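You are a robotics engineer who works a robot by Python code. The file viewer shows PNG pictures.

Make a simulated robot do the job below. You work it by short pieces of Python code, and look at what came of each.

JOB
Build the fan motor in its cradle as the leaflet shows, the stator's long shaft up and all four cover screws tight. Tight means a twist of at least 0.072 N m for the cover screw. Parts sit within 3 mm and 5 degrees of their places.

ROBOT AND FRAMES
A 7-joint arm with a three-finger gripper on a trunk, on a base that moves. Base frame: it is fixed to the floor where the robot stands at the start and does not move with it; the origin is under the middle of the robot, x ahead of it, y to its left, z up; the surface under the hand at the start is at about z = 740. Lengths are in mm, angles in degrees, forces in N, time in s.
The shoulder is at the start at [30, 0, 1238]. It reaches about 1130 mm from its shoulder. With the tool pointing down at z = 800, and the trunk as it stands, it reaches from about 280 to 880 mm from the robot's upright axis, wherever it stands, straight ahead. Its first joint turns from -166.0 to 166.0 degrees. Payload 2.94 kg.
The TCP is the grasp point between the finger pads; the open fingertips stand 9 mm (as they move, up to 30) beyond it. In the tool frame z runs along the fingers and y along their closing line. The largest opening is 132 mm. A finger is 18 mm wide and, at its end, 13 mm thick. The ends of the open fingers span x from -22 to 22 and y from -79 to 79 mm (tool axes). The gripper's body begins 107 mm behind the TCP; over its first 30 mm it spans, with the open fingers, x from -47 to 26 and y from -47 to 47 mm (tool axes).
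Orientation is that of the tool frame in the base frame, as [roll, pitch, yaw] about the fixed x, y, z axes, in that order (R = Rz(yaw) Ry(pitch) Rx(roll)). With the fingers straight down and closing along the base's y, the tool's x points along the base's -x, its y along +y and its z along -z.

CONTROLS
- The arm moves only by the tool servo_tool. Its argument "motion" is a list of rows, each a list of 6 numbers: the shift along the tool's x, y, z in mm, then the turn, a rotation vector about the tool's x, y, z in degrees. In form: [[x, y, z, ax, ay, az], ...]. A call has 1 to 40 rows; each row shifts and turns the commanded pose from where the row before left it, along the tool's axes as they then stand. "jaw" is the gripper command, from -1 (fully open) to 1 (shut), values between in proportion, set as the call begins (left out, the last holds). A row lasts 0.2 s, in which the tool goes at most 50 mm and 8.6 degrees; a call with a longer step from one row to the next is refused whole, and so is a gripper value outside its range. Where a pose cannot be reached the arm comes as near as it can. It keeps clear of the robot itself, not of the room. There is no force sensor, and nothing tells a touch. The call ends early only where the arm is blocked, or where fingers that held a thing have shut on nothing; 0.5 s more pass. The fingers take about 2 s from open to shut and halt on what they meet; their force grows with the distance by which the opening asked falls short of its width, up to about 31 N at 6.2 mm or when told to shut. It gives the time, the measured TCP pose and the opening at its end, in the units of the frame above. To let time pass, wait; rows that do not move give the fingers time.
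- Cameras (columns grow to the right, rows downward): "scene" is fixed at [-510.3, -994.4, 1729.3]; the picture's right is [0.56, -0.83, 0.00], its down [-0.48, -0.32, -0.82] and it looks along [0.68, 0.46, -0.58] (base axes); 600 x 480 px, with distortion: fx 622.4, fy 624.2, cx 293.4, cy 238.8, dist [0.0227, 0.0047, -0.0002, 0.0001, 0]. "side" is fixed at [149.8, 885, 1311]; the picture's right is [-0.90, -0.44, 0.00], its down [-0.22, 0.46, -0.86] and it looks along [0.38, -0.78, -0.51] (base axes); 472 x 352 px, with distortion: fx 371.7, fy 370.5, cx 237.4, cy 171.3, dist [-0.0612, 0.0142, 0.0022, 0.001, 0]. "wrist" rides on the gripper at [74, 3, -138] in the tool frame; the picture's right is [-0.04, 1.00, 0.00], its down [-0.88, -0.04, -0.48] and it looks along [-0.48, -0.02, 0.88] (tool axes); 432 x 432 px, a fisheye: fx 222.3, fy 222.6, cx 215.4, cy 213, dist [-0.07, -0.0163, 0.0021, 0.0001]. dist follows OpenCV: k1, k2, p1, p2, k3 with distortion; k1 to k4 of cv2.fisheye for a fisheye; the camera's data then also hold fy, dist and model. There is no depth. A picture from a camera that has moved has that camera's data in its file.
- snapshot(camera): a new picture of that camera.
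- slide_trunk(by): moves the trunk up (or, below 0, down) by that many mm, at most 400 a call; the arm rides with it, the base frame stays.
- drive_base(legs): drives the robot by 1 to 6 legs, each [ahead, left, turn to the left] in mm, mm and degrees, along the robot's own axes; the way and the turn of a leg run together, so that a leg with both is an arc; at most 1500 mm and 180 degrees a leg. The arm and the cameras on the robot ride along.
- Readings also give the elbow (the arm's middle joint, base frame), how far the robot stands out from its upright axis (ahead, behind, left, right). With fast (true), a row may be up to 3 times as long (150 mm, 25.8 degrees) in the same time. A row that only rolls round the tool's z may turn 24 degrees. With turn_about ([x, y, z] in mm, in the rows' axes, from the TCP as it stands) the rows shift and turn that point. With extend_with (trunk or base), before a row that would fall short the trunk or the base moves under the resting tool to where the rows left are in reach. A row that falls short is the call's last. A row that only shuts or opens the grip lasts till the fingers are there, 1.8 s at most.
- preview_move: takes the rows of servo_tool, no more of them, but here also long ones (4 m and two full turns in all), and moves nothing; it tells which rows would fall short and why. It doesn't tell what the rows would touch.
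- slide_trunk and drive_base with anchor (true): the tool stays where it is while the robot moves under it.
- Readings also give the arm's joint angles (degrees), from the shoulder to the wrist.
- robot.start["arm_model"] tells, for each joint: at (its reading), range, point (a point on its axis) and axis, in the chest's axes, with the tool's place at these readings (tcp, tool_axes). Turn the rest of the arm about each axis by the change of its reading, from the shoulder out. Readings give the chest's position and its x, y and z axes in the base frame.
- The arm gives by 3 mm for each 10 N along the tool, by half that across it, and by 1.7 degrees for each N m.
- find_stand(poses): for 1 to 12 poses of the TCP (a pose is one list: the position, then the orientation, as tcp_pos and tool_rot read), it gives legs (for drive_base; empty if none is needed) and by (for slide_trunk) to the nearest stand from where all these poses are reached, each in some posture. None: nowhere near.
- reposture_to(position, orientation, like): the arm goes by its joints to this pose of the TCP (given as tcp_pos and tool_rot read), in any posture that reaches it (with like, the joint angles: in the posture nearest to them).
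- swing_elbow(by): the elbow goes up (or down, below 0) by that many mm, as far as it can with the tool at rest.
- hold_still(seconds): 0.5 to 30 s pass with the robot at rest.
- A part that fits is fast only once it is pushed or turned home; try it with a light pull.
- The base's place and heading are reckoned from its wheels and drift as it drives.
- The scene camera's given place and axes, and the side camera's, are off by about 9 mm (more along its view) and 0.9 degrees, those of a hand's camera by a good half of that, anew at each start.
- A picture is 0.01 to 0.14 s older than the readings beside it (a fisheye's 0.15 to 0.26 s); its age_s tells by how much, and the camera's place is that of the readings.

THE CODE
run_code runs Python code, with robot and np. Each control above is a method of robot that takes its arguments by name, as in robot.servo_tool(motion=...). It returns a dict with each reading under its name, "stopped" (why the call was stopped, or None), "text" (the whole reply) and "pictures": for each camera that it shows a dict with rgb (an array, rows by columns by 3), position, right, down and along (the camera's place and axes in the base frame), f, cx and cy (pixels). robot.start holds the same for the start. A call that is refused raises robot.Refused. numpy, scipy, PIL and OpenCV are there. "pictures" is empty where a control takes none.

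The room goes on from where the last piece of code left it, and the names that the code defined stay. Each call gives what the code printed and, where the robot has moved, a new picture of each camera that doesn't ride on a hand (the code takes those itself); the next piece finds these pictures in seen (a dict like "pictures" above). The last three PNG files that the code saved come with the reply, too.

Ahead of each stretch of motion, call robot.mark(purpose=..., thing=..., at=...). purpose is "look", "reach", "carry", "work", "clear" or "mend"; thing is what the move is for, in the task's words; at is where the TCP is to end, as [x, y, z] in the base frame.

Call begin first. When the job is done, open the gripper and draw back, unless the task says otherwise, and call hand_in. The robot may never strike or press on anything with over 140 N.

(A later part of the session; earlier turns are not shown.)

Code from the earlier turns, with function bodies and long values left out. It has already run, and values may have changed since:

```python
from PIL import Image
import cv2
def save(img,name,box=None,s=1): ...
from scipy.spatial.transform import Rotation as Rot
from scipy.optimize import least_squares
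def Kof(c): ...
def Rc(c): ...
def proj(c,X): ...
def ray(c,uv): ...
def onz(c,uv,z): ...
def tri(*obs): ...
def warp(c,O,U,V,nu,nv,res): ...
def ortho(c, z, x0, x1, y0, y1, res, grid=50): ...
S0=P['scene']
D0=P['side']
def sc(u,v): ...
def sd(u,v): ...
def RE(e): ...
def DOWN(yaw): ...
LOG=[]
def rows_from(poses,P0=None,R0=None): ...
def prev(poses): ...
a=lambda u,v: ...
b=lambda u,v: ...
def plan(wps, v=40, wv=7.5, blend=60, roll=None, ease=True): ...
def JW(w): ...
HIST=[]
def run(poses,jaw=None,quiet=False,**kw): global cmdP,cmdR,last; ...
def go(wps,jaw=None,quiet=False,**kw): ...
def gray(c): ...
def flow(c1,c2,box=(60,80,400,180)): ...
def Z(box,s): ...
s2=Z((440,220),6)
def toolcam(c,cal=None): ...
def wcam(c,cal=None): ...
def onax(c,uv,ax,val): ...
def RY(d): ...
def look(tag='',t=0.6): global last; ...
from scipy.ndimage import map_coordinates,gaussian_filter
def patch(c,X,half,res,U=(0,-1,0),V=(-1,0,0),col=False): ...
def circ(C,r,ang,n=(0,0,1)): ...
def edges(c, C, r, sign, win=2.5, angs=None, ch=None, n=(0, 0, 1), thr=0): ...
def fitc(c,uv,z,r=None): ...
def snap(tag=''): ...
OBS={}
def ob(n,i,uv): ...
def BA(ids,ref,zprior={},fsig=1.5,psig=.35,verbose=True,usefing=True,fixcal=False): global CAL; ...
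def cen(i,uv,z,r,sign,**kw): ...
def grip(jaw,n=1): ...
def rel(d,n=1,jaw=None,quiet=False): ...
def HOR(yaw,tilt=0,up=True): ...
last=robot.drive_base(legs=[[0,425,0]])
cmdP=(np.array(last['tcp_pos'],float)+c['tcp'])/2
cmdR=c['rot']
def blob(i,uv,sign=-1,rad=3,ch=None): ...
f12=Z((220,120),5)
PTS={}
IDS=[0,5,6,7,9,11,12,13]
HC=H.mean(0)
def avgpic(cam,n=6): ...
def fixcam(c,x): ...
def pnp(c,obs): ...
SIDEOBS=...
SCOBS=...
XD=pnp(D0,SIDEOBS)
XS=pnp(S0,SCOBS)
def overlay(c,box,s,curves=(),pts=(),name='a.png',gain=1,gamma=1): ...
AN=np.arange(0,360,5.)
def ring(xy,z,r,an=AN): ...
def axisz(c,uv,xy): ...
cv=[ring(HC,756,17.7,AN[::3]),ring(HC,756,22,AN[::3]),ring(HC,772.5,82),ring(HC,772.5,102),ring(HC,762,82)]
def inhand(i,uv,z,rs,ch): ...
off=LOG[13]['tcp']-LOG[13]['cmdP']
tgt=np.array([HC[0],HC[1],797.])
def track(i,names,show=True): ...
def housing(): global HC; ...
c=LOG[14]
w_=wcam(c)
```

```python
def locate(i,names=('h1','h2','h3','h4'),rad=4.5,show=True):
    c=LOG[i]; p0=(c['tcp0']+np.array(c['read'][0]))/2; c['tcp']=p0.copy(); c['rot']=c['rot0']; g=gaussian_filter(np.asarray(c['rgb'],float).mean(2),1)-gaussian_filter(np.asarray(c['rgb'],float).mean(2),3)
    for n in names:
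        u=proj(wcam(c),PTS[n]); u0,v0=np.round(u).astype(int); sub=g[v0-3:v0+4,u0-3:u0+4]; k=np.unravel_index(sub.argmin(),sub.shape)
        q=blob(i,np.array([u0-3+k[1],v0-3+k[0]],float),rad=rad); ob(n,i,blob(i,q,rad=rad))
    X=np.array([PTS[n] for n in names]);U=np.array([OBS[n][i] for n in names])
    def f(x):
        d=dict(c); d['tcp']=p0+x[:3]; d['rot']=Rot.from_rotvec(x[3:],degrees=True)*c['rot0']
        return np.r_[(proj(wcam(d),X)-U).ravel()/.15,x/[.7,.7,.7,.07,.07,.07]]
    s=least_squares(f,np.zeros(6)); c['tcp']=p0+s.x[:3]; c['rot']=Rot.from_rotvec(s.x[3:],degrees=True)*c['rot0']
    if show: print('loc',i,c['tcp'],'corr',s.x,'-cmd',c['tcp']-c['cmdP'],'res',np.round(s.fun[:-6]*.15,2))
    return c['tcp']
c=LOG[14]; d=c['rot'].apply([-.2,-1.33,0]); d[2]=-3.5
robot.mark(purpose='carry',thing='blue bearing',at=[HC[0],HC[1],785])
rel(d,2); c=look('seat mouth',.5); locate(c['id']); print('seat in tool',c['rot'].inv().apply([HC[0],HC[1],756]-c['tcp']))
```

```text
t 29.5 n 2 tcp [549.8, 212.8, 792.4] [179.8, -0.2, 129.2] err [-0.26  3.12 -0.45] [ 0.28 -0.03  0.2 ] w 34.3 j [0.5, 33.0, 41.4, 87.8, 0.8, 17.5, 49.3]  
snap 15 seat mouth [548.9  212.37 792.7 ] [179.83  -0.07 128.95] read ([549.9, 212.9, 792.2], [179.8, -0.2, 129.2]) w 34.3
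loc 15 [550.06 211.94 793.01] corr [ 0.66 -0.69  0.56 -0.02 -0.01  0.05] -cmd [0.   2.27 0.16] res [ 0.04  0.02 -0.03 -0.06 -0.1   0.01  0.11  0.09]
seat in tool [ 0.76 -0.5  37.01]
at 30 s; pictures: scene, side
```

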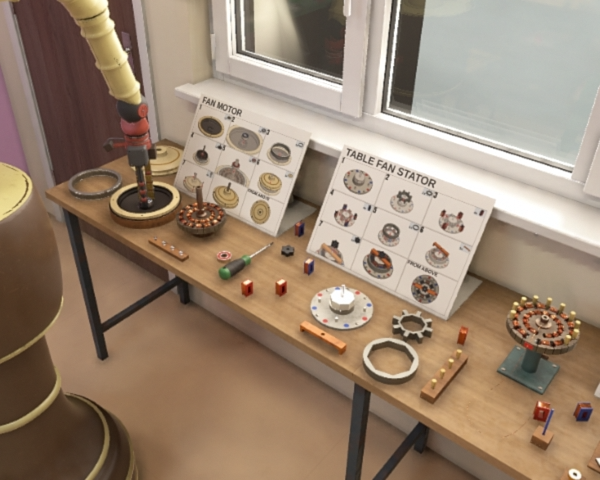

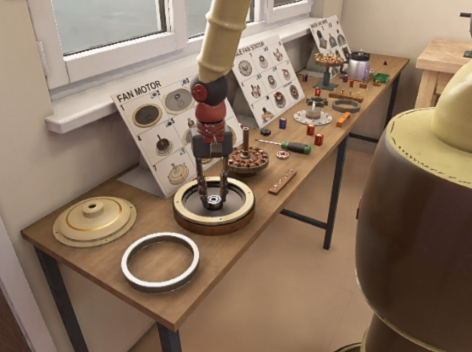

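```python
d=c['rot'].apply([.7,-.2,0]); d[2]=0; p=cmdP+d
run([(p+[0,0,-z],cmdR) for z in (1,3,5.5,8,10)])
c=look('seat in',.5); locate(c['id']); print('seat in tool',c['rot'].inv().apply([HC[0],HC[1],756]-c['tcp']))
for i in (14,15,c['id']): print(inhand(i,b(537,490),24.6,[(14.5,1),(10.5,-1)],(1,0,0)).ravel())
overlay(wcam(c),(150,140,290,280),7,gamma=.6)
```

```text
t 31.1 n 5 tcp [549.0, 212.2, 791.1] [179.9, -0.2, 129.2] err [-0.46  2.1   8.25] [0.22 0.05 0.2 ] w 34.3 j [0.5, 33.7, 41.4, 87.2, 0.6, 17.7, 49.5]  
snap 16 seat in [548.54 212.56 790.34] [179.87  -0.12 129.05] read ([549.0, 212.2, 791.1], [179.9, -0.3, 129.2]) w 34.3
loc 16 [549.04 211.99 790.64] corr [ 0.27 -0.39 -0.07 -0.01  0.01  0.02] -cmd [-0.42  1.9   7.8 ] res [-0.08 -0.01  0.    0.01 -0.09  0.03  0.15 -0.01]
seat in tool [ 0.04  0.3  34.65]
[ 0.04 -0.31 14.76 -0.15 -0.26 10.46]
[ 0.03 -0.3  14.77 -0.15 -0.26 10.47]
[ 0.03 -0.3  14.78 -0.12 -0.24 10.46]
at 32 s; pictures: scene, side, a.png
```

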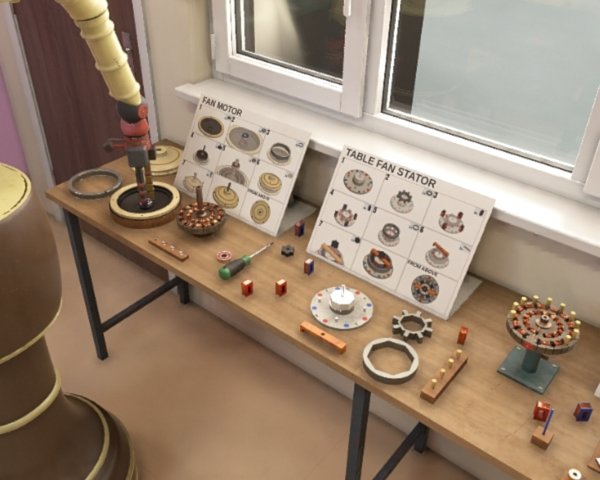

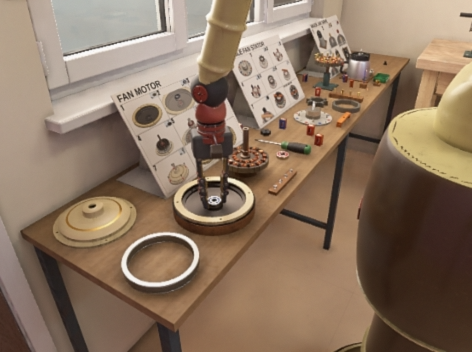

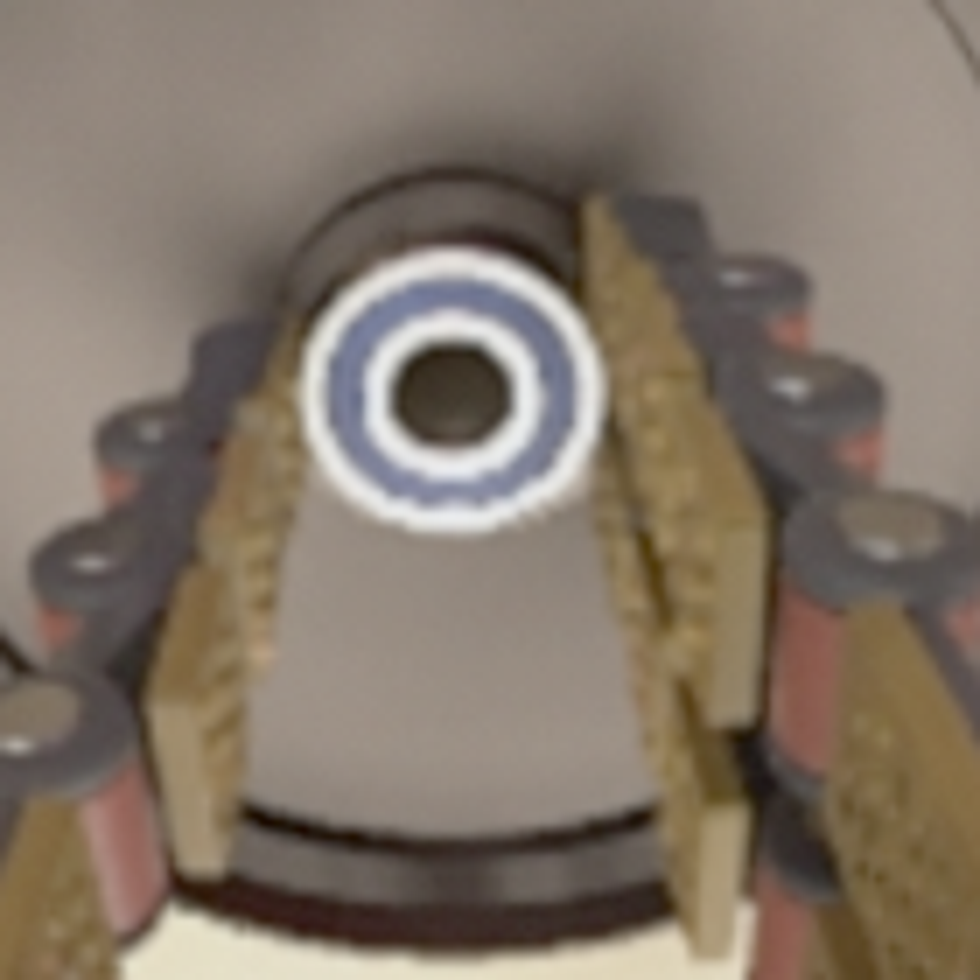

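```python
robot.mark(purpose='work',thing='blue bearing',at=[HC[0],HC[1],785])
P0=cmdP+[0,0,5.8]; ex=cmdR.apply([1,0,0]); ey=cmdR.apply([0,1,0])
def circle(P0,r,n=8,a0=0,r1=None):
    r1=r if r1 is None else r1
    return [(P0+(r+(r1-r)*k/n)*(np.cos(np.radians(a0+45*k))*cmdR.apply([1,0,0])+np.sin(np.radians(a0+45*k))*cmdR.apply([0,1,0])),cmdR) for k in range(n)]
run([(P0,cmdR)]+circle(P0,.9,8,90)+[(P0,cmdR)])
c=look('seat wiggle',.5); locate(c['id']); print('seat in tool',c['rot'].inv().apply([HC[0],HC[1],756]-c['tcp']))
```

```text
t 33.7 n 10 tcp [549.5, 212.3, 791.2] [179.8, -0.1, 129.2] err [0.04 2.2  2.55] [ 0.2  -0.09  0.2 ] w 34.3 j [0.5, 33.2, 41.6, 87.6, 0.5, 17.2, 49.6]  
snap 17 seat wiggle [549.22 212.79 789.61] [179.77  -0.06 129.03] read ([549.5, 212.3, 791.2], [179.8, -0.1, 129.2]) w 34.3
loc 17 [549.52 212.02 790.78] corr [ 0.16 -0.53  0.38 -0.02 -0.01  0.04] -cmd [0.06 1.92 2.14] res [ 0.03 -0.   -0.03 -0.03 -0.07 -0.02  0.07  0.09]
seat in tool [ 0.37 -0.16 34.78]
at 34 s; pictures: scene, side
```

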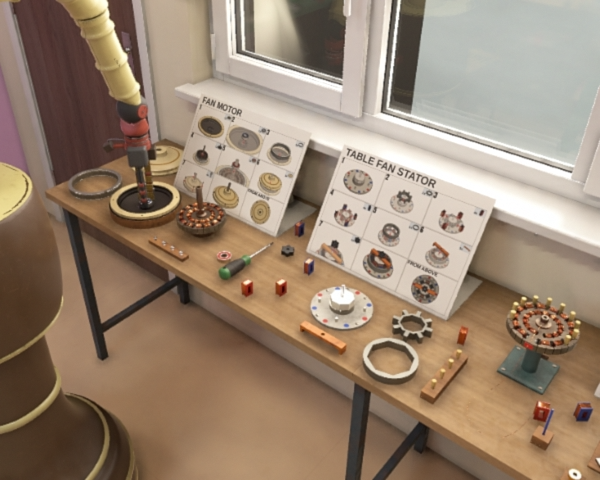

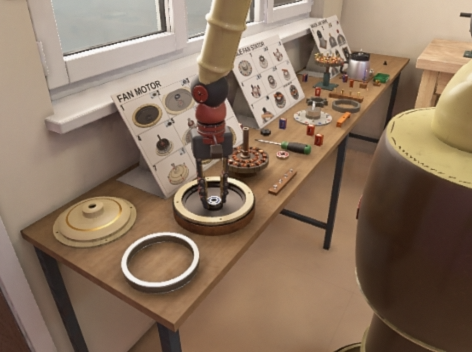

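```python
XD=pnp(D0,SIDEOBS); XS=pnp(S0,SCOBS)
def avgw(i,n=6):
    LOG[i]['rgb']=avgpic('wrist',n)['rgb']
avgw(17); Dv=fixcam(avgpic('side'),XD); Sv=fixcam(avgpic('scene'),XS)
print(axisz(fixcam(D0,XD),sd(776,613),HC),axisz(fixcam(S0,XS),sc(386,494),HC))
c=LOG[17]; Bc=c['tcp']+c['rot'].apply([0,-.3,24.6])
cv=[ring(HC,756,17.7,AN[::3]),ring(HC,756,23,AN[::3]),ring(Bc,Bc[2],17.5,AN[::3]),ring(HC,747,23,AN[::3])]
overlay(wcam(c),(180,155,250,225),15,cv,gamma=.6)
u=proj(Dv,Bc).astype(int); overlay(Dv,(u[0]-22,u[1]-20,u[0]+22,u[1]+20),22,cv,name='b.png',gamma=.6)
u=proj(Sv,Bc).astype(int); overlay(Sv,(u[0]-22,u[1]-20,u[0]+22,u[1]+20),22,cv,name='c.png',gamma=.6)
```

```text
[ 7.72 -4.98 -2.09  0.34 -0.03 -0.09] [('h1', [0.0, -0.2]), ('h2', [-0.0, 0.0]), ('h3', [-0.1, 0.2]), ('h4', [0.1, -0.0]), ('s1', [-0.3, 0.0]), ('s4', [-0.7, -0.2]), ('redb', [0.2, 0.5]), ('knob', [0.3, 0.1]), ('sdtip', [0.1, -0.4]), ('lf', [0.4, -0.0]), ('leaf', [-0.4, 0.1])]
[-8.92 -4.53  6.15 -0.62 -0.33 -0.6 ] [('h1', [-0.4, -0.1]), ('h3', [0.1, -0.2]), ('h4', [-0.1, -0.2]), ('s1', [0.1, 0.2]), ('s4', [0.2, 0.2]), ('redb', [-0.1, 0.3]), ('knob', [0.2, 0.3]), ('sdtip', [-0.8, -0.9]), ('lf', [0.3, 0.0]), ('bearing', [-0.0, 1.1]), ('ps1', [0.4, 0.3]), ('ps2', [-0.0, 0.1]), ('red', [-0.1, -0.6]), ('peg4', [-0.2, -0.3]), ('peg3', [0.0, -0.2])]
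(np.float64(756.1000000000128), np.float64(0.08624493498665449)) (np.float64(756.3000000000128), np.float64(0.6158352894035695))
at 34 s; pictures: a.png, b.png, c.png
```

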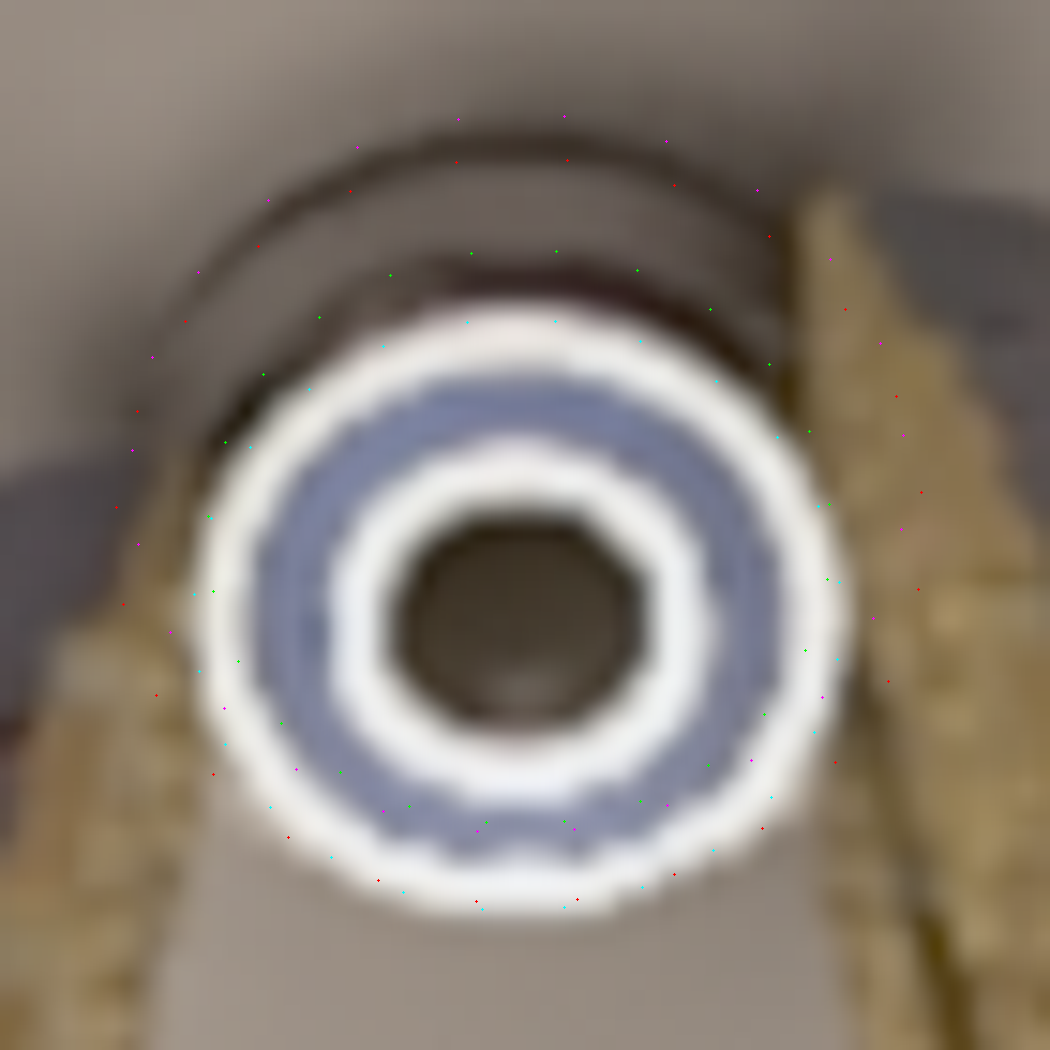

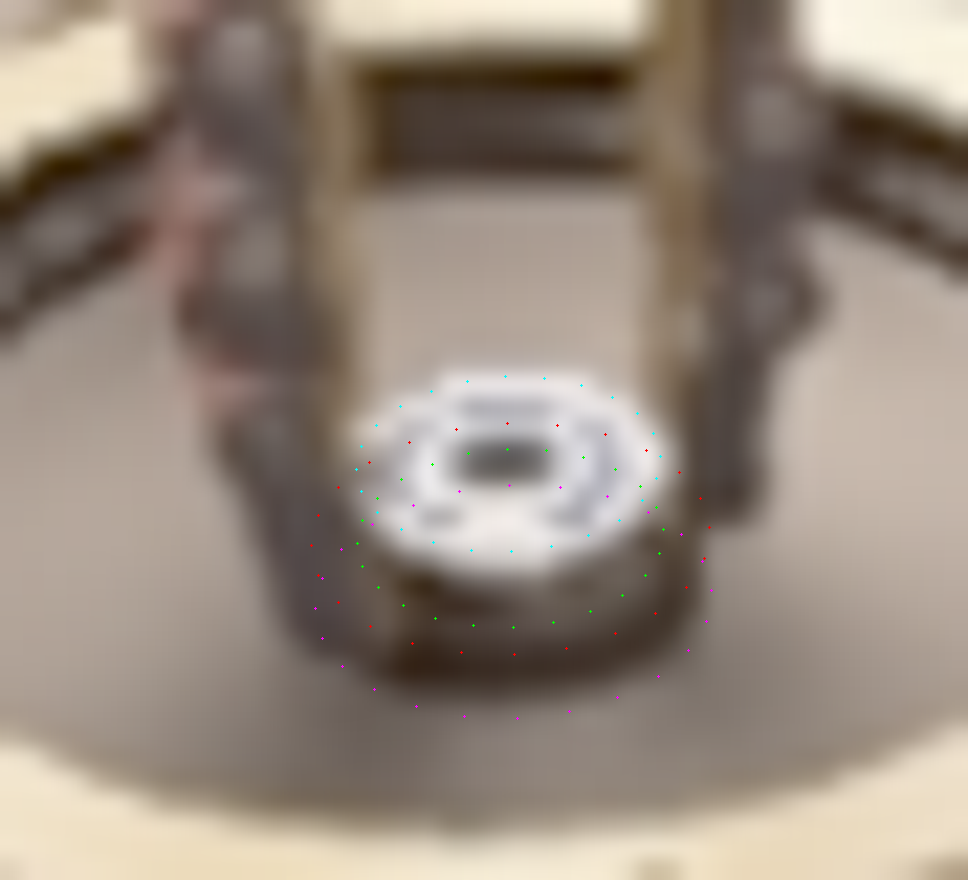

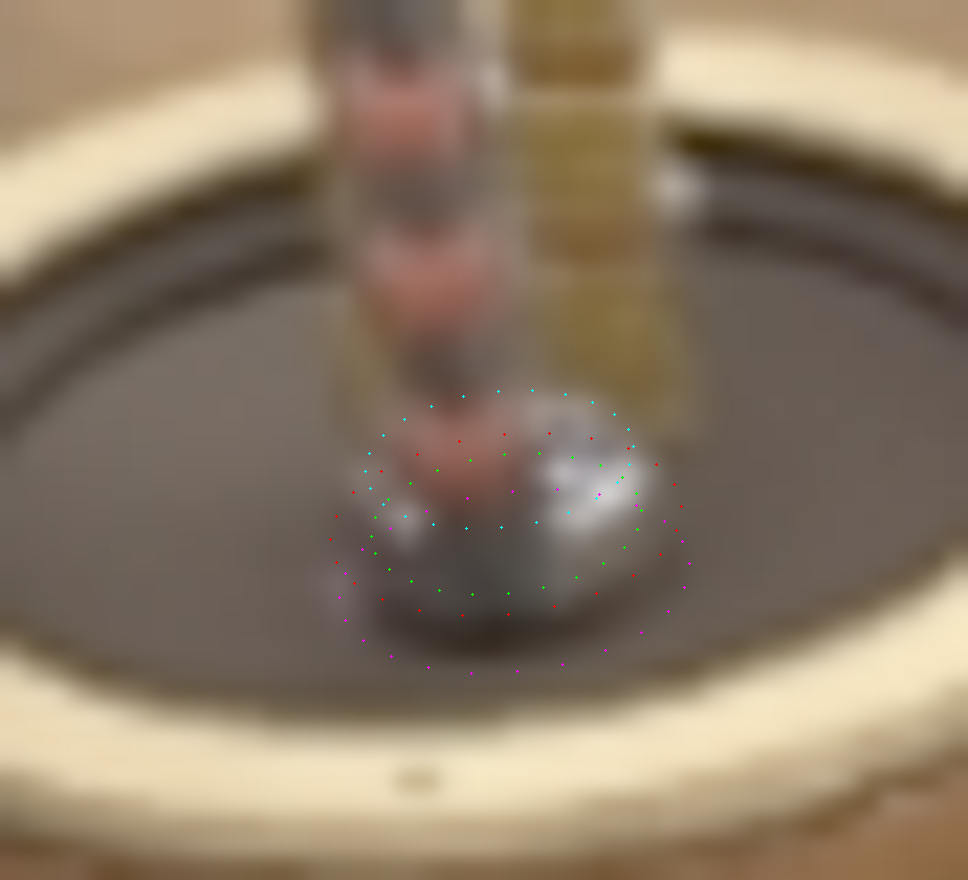

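```python
def seatrep(tag):
    c=look(tag,.5); locate(c['id']); print('seat in tool',c['rot'].inv().apply([HC[0],HC[1],756]-c['tcp'])); return c
P1=P0+[0,0,.7]
run([(P1+.8*ex,cmdR),(P1+1.6*ex,cmdR),(P1+2.2*ex,cmdR)])
c=seatrep('nudge +x')
```

```text
t 34.9 n 3 tcp [549.7, 213.1, 791.3] [179.7, -0.1, 129.2] err [1.62 1.3  1.95] [ 0.27 -0.17  0.2 ] w 34.3 j [0.4, 33.1, 41.7, 87.8, 0.4, 17.0, 49.8]  
snap 18 nudge +x [550.07 211.9  790.5 ] [179.83   0.08 128.99] read ([549.7, 213.1, 791.3], [179.8, 0.1, 129.0]) w 34.3
loc 18 [548.8  212.64 790.76] corr [-1.09  0.13 -0.14  0.01 -0.01  0.09] -cmd [0.72 0.83 1.42] res [ 0.02 -0.05 -0.13  0.    0.02  0.01  0.12  0.02]
seat in tool [-0.49  0.04 34.76]
at 35 s; pictures: scene, side
```

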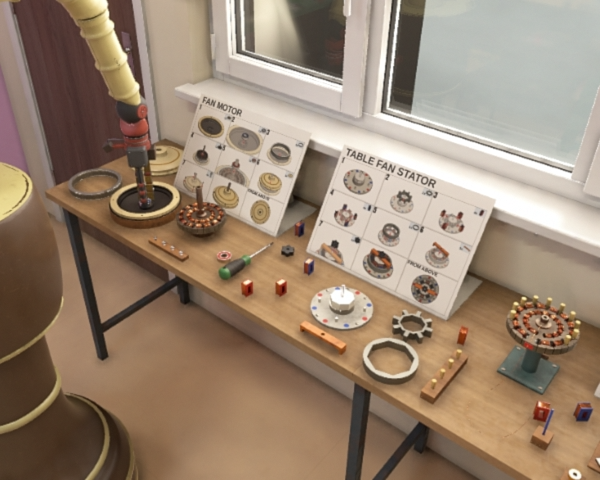

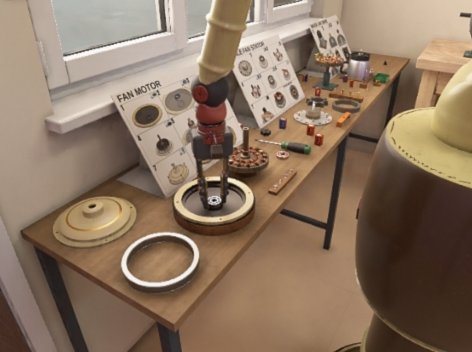

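```python
AM=robot.start['arm_model']
def FK(j):
    p=np.array(AM['tcp'],float); R=Rot.from_matrix(np.array(AM['tool_axes']).T)
    for k in range(6,-1,-1):
        ax=np.array(AM['axis'][k]); Q=Rot.from_rotvec(ax/np.linalg.norm(ax)*(j[k]-AM['at'][k]),degrees=True); o=np.array(AM['point'][k]); p=o+Q.apply(p-o); R=Q*R
    return p,R
def FKw(r,j=None):
    p,R=FK(r['joint angles'] if j is None else j); C=Rot.from_matrix(np.array(r['chest axes']).T); return np.array(r['chest position'])+C.apply(p),C*R
for cp,cr,r in HIST[-5:]:
    p,R=FKw(r); print('cmd',cp,'fk-cmd',p-cp,'read-fk',r['tcp_pos']-p,R.as_euler('xyz',degrees=True),r['tool_rot'],r['chest position'],r['chest axes'][0])
for i in (14,15,16,17,18): print(inhand(i,b(537,490),24.6,[(14.5,1),(10.5,-1)],(1,0,0)).ravel())
```

```text
cmd [550.97 210.67 796.35] fk-cmd [-3.09  3.85  3.2 ] read-fk [ 2.82 -1.82 -2.05] [179.82   0.04 128.97] [179.8, 0.0, 129.1] [7.5, 219.3, 1236.8] [1.0, -0.0066, -0.0053]
cmd [550.06 209.68 792.85] fk-cmd [-1.76  3.97  3.15] read-fk [ 1.5  -0.85 -3.59] [179.82   0.05 129.07] [179.8, -0.2, 129.2] [7.4, 219.4, 1236.8] [1.0, -0.0066, -0.0052]
cmd [549.46 210.1  782.85] fk-cmd [-2.78  3.07 10.59] read-fk [ 2.32 -0.96 -2.34] [179.98   0.01 129.06] [179.9, -0.2, 129.2] [4.2, 219.3, 1237.4] [1.0, -0.0066, -0.0026]
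cmd [549.46 210.1  788.65] fk-cmd [-1.56  3.78  5.07] read-fk [ 1.6  -1.58 -2.52] [179.79   0.19 129.05] [179.8, -0.1, 129.2] [7.0, 220.1, 1237.0] [1.0, -0.0067, -0.005]
cmd [548.08 211.8  789.35] fk-cmd [-1.61  2.66  3.8 ] read-fk [ 3.23 -1.36 -1.85] [179.82   0.19 129.04] [179.7, -0.1, 129.2] [7.4, 219.8, 1237.0] [1.0, -0.0067, -0.0054]
[ 0.04 -0.31 14.76 -0.15 -0.26 10.46]
[ 0.03 -0.3  14.77 -0.15 -0.26 10.47]
[ 0.03 -0.3  14.78 -0.12 -0.24 10.46]
[ 0.03 -0.3  14.77 -0.15 -0.27 10.46]
[ 0.03 -0.3  14.77 -0.16 -0.25 10.46]
at 35 s; pictures: none, as the robot has not moved
```

```python
robot.mark(purpose='work',thing='blue bearing',at=[HC[0],HC[1],785])
Pc=P0+.3*ex; Pc[2]=790.6
run([(Pc+[0,0,-z],cmdR) for z in (1.5,4,7,10,13,15.5)])
c=seatrep('press 50'); print(last['chest position'],last['chest axes'][0])
print(inhand(c['id'],b(537,490),24.6,[(14.5,1),(10.5,-1)],(1,0,0)).ravel())
overlay(wcam(c),(150,140,290,280),7,gamma=.6)
```

```text
t 36.8 n 6 tcp [549.9, 212.9, 791.2] [180.0, -0.1, 129.0] err [ 0.63  2.57 16.1 ] [0.08 0.06 0.  ] w 34.3 j [0.4, 34.1, 41.2, 86.7, 0.6, 18.0, 49.6]  
snap 19 press 50 [549.22 212.41 790.66] [179.96  -0.19 128.98] read ([549.9, 212.9, 791.1], [180.0, -0.1, 129.0]) w 34.3
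loc 19 [548.93 212.47 790.7 ] corr [-0.63 -0.18 -0.18 -0.02 -0.    0.04] -cmd [-0.34  2.14 15.6 ] res [-0.01 -0.05 -0.03  0.03 -0.04 -0.05  0.07  0.09]
seat in tool [-0.43  0.13 34.69]
[1.7, 219.6, 1237.0] [1.0, -0.0066, 0.0]
[ 0.03 -0.32 14.78 -0.16 -0.27 10.46]
at 37 s; pictures: scene, side, a.png
```

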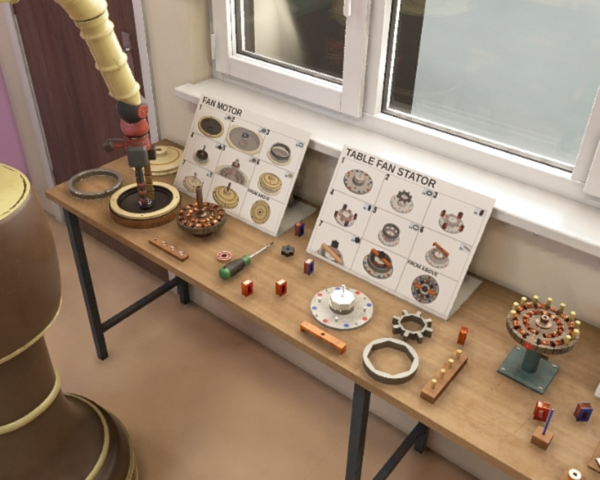

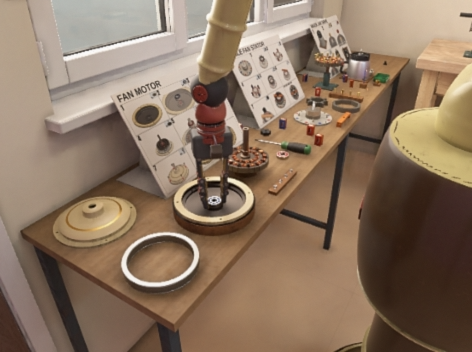

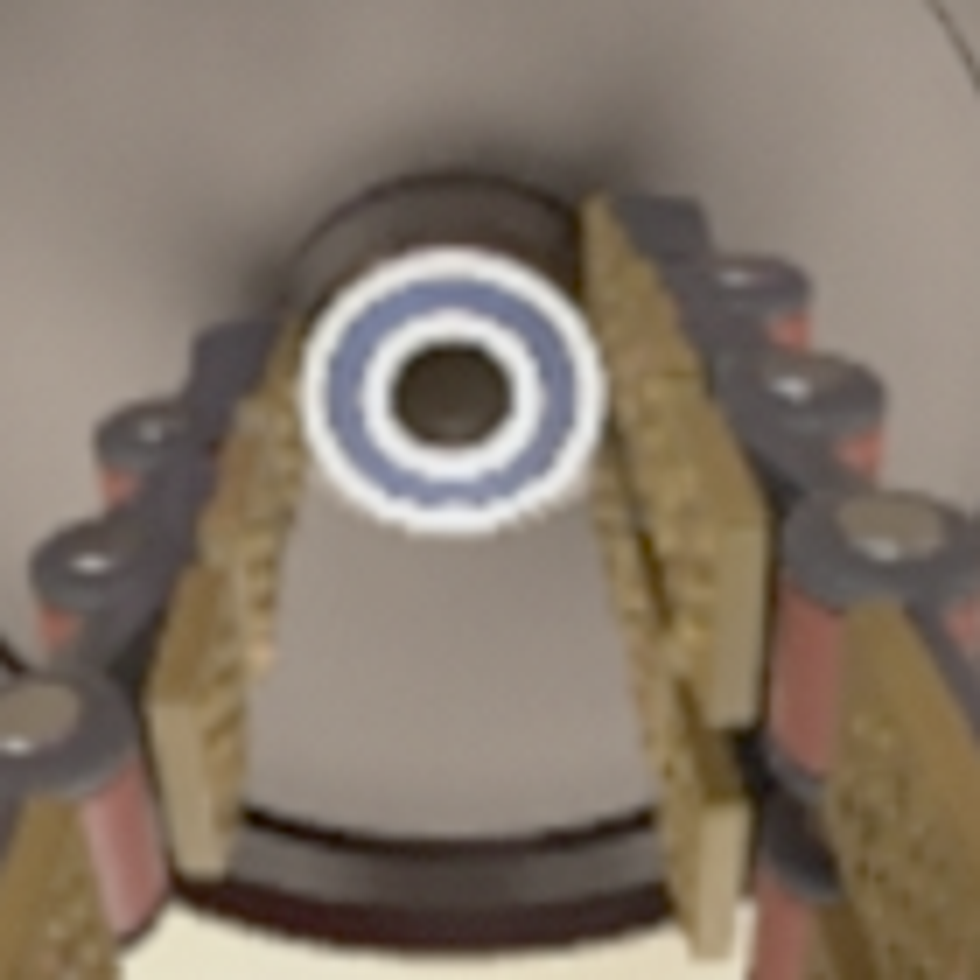

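```python
robot.mark(purpose='mend',thing='blue bearing',at=[HC[0],HC[1],791.5])
run([(Pc+[0,0,-z],cmdR) for z in (8,2,-.9)])
c=seatrep('eased'); avgw(c['id'])
import matplotlib
```

```text
t 38.8 n 3 tcp [548.3, 211.9, 792.9] [179.8, -0.1, 129.1] err [-0.97  1.57  1.4 ] [ 0.2  -0.09  0.1 ] w 34.3 j [0.5, 32.7, 41.7, 88.1, 0.8, 17.1, 49.3]  
snap 20 eased [548.61 212.59 793.4 ] [179.81  -0.15 129.04] read ([548.3, 211.9, 792.9], [179.8, -0.1, 129.1]) w 34.3
loc 20 [547.9  212.42 793.09] corr [-0.55  0.18 -0.06 -0.01 -0.02 -0.03] -cmd [-1.37  2.09  1.59] res [ 0.04 -0.08 -0.    0.   -0.   -0.02 -0.05  0.1 ]
seat in tool [-1.02  0.85 37.1 ]
Traceback (most recent call last):
  File "code35", line 5, in <module>
    import matplotlib
ModuleNotFoundError: No module named 'matplotlib'
at 39 s; pictures: scene, side
```

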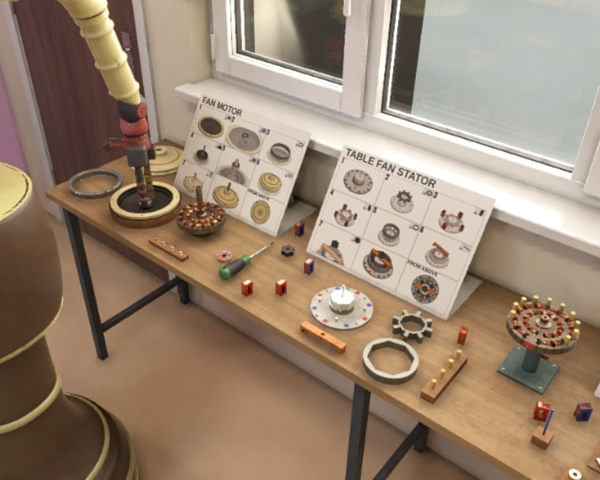

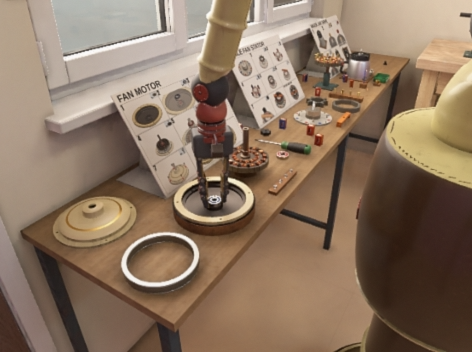

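```python
def prof(c,C,rr,angs):
    X=circ(C,rr[None,:]+0*angs[:,None],angs[:,None]+0*rr[None,:]); m=proj(c,X)
    return map_coordinates(np.asarray(c['rgb'],float).mean(2),[m[...,1],m[...,0]],order=3).mean(0)
def plot(xs,ys,name,W=1000,Hh=600,yr=None,labels=None):
    im=np.full((Hh,W,3),255,np.uint8); cols=[(0,160,0),(255,0,0),(0,180,180),(255,0,255),(180,150,0),(0,0,255),(0,0,0),(120,120,120)]
    y0,y1=yr or (min(map(np.min,ys)),max(map(np.max,ys))); fx=lambda x:(x-xs[0])/(xs[-1]-xs[0])*(W-1)
    st=max(1,int((xs[-1]-xs[0])/20))
    for x in np.arange(np.ceil(xs[0]),xs[-1],st): cv2.line(im,(int(fx(x)),0),(int(fx(x)),Hh),(220,220,220)); cv2.putText(im,str(int(x)),(int(fx(x)),Hh-5),0,.45,(0,0,0))
    for k,y in enumerate(ys):
        cv2.polylines(im,[np.c_[fx(xs),(1-(y-y0)/(y1-y0))*(Hh-1)].astype(np.int32)],False,cols[k%8],1,cv2.LINE_AA)
        cv2.putText(im,str(labels[k] if labels else k),(W-80,20+18*k),0,.5,cols[k%8])
    Image.fromarray(im).save(name)
rr=np.arange(13,28,.1); ids=[14,15,16,17,18,19,20]
plot(rr,[prof(wcam(LOG[i]),[HC[0],HC[1],756],rr,np.arange(105,130.,1)) for i in ids],'a.png',yr=(0,80),labels=ids)
ims=[255*(np.clip(patch(wcam(LOG[i]),[HC[0],HC[1],756],28,.12,U=cmdR.apply([0,1,0]),V=-cmdR.apply([1,0,0]),col=True)/200,0,1))**.6 for i in (13,14,15,17,18,20)]
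save(np.vstack([np.hstack(ims[:3]),np.hstack(ims[3:])]),'b.png')
```

```text
at 39 s; pictures: a.png, b.png
```

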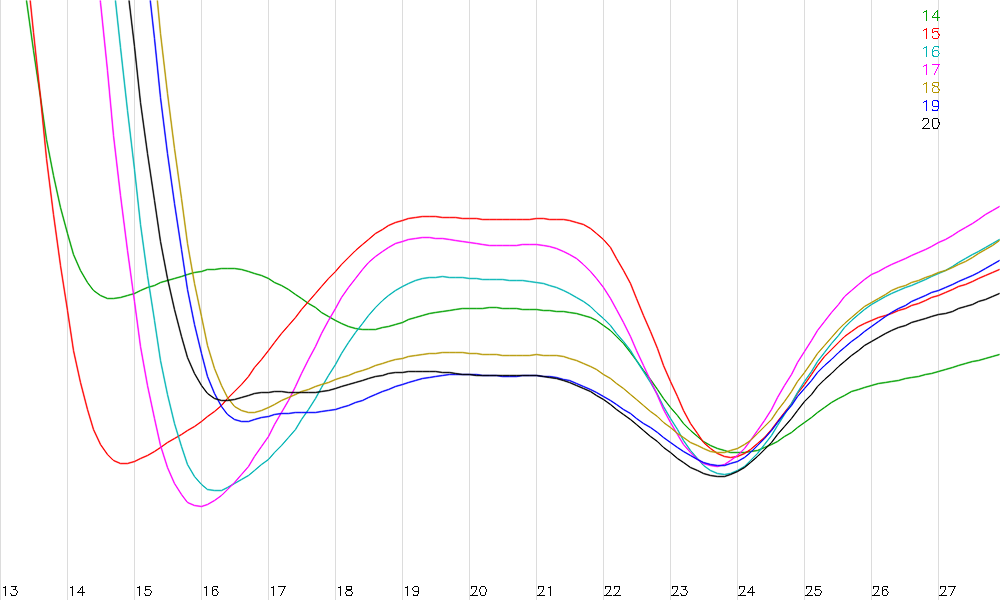

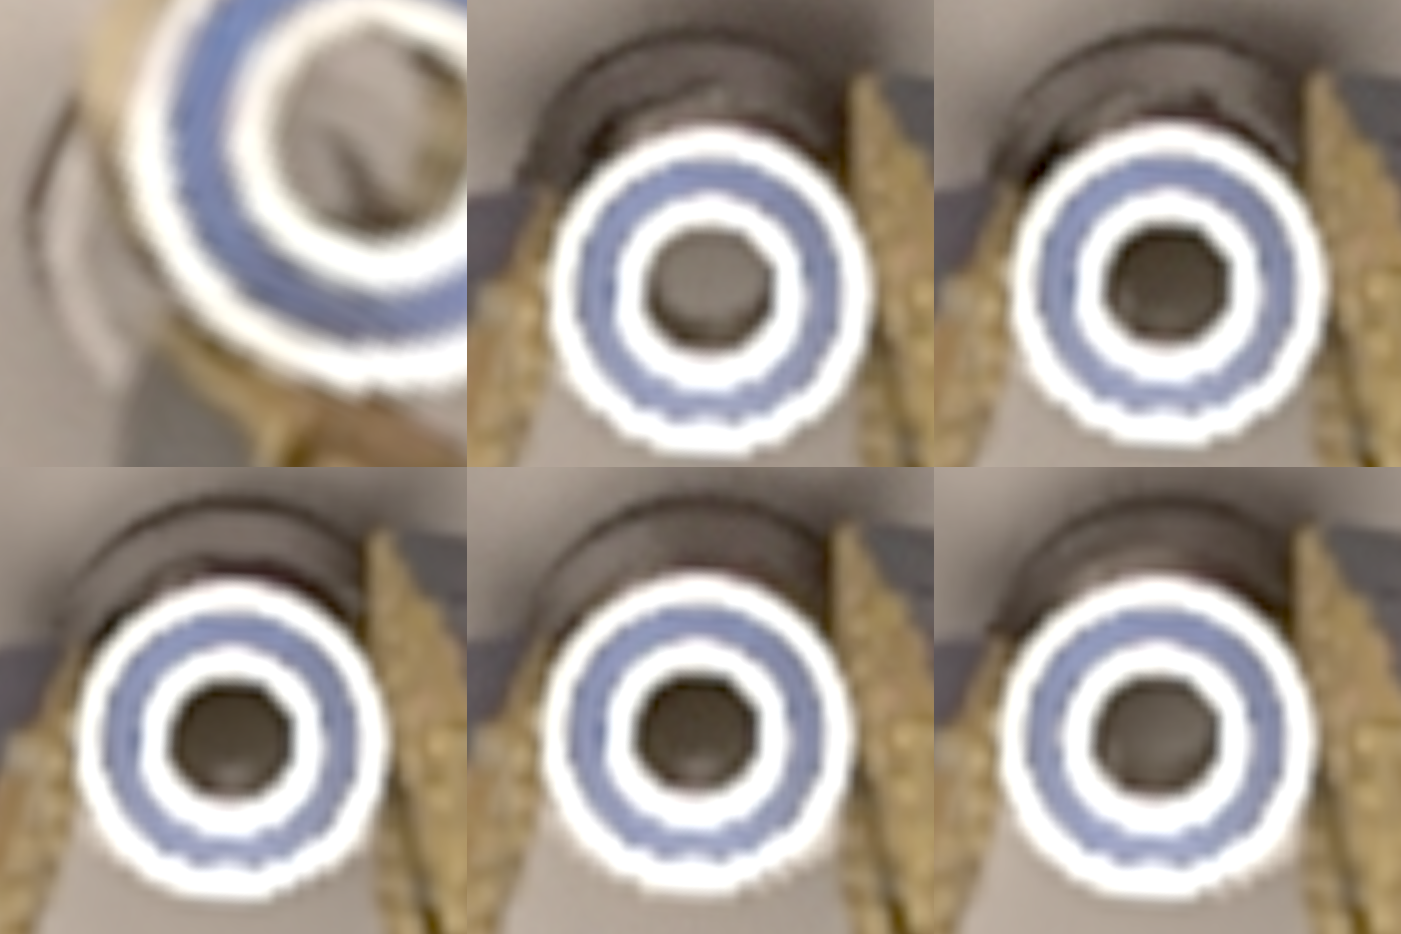

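```python
def RW(ax,d): return Rot.from_rotvec(np.array(ax,float)/np.linalg.norm(ax)*d,degrees=True)
Rs=DOWN(129); tipB=np.array([0,-.3,35.])
def at(x,y,z,tilt,R0=None,tip=None,ax=(0,1,0)):
    # x,y,z: TCP place when upright; tilt about the held part's tip
    R0=Rs if R0 is None else R0; tip=tipB if tip is None else tip
    R=RW(ax,tilt)*R0; return (np.array([x,y,z])+R0.apply(tip)-R.apply(tip),R)
y=cmdP[1]
robot.mark(purpose='mend',thing='blue bearing',at=[HC[0],HC[1],785])
run([at(548.2,y,791.7,2),at(548.0,y,791,3.5),at(548.2,y,788.5,3.5),at(549.3,y,788,3.5),at(550.4,y,787.5,3.5),at(551.5,y,787,3.5),at(552,y,786,2.3),at(551.5,y,785,1.1),at(550.5,y,783,0)])
c=seatrep('tilt insert'); print(last['chest position'],last['chest axes'][0])
print(inhand(c['id'],b(537,490),24.6,[(14.5,1),(10.5,-1)],(1,0,0)).ravel())
overlay(wcam(c),(150,140,290,280),7,gamma=.6);
```

```text
t 41.4 n 9 tcp [549.6, 211.6, 790.1] [-179.8, 0.0, 129.0] err [-0.9   1.27  7.1 ] [-0.13  0.16 -0.  ] w 34.3 j [0.5, 33.8, 41.3, 87.1, 0.4, 17.8, 49.7]  
snap 21 tilt insert [550.37 212.3  789.4 ] [-179.99   -0.23  129.1 ] read ([549.6, 211.6, 790.1], [-179.8, -0.1, 129.0]) w 34.3
loc 21 [549.89 212.24 790.61] corr [-0.09  0.29  0.86 -0.01 -0.02 -0.01] -cmd [-0.61  1.91  7.61] res [-0.01 -0.05 -0.   -0.02 -0.02  0.    0.04  0.09]
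seat in tool [ 0.33 -0.45 34.61]
[4.7, 220.0, 1236.2] [1.0, -0.0066, -0.0028]
[-0.08 -0.3  14.83 -0.17 -0.25 10.5 ]
at 42 s; pictures: scene, side, a.png
```

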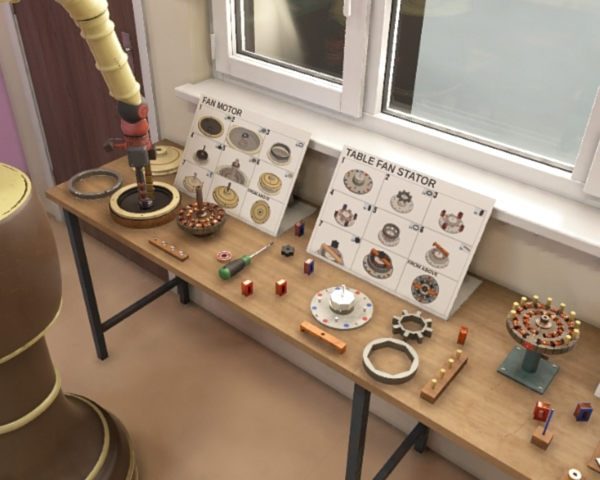

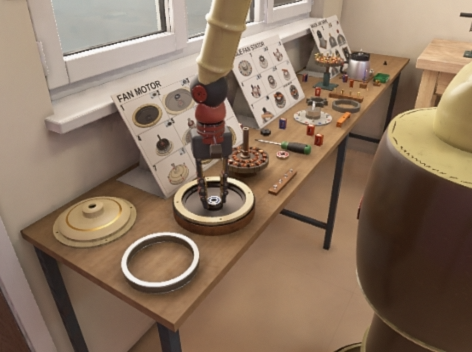

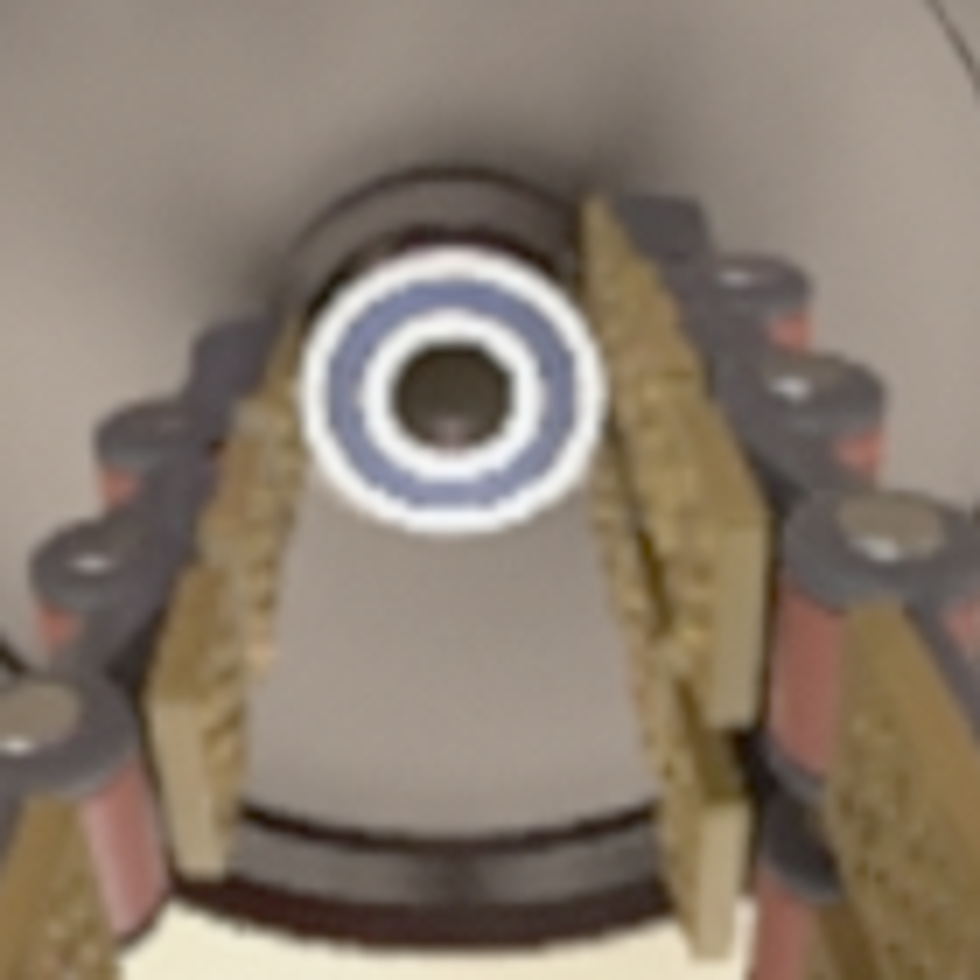

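```python
Dv=fixcam(avgpic('side'),XD); Sv=fixcam(avgpic('scene'),XS); Df=fixcam(D0,XD); Sf=fixcam(S0,XS)
ST,e=tri((Sf,sc(596,428)),(Df,sd(903,313)),(wcam(LOG[13]),b(69,482))); print(ST,e)
A3=AN[::2]
cv=[ring(ST,ST[2],8.5,AN[::6]),ring(ST,785,66,A3),ring(ST,768,66,A3),ring(ST,738,35,A3),ring(ST,795,13,AN[::6])]
overlay(Dv,(212,120,282,190),14,cv,gamma=.6)
overlay(Sv,(168,178,238,248),14,cv,gamma=.6,name='b.png')
overlay(wcam(LOG[13]),(15,110,125,220),9,cv,gamma=.7,name='c.png');
```

```text
[557.76   4.05 878.41] [array([-0. , -0.1]), array([-0.1,  0.2]), array([-0.3, -0.1])]
at 42 s; pictures: a.png, b.png, c.png
```

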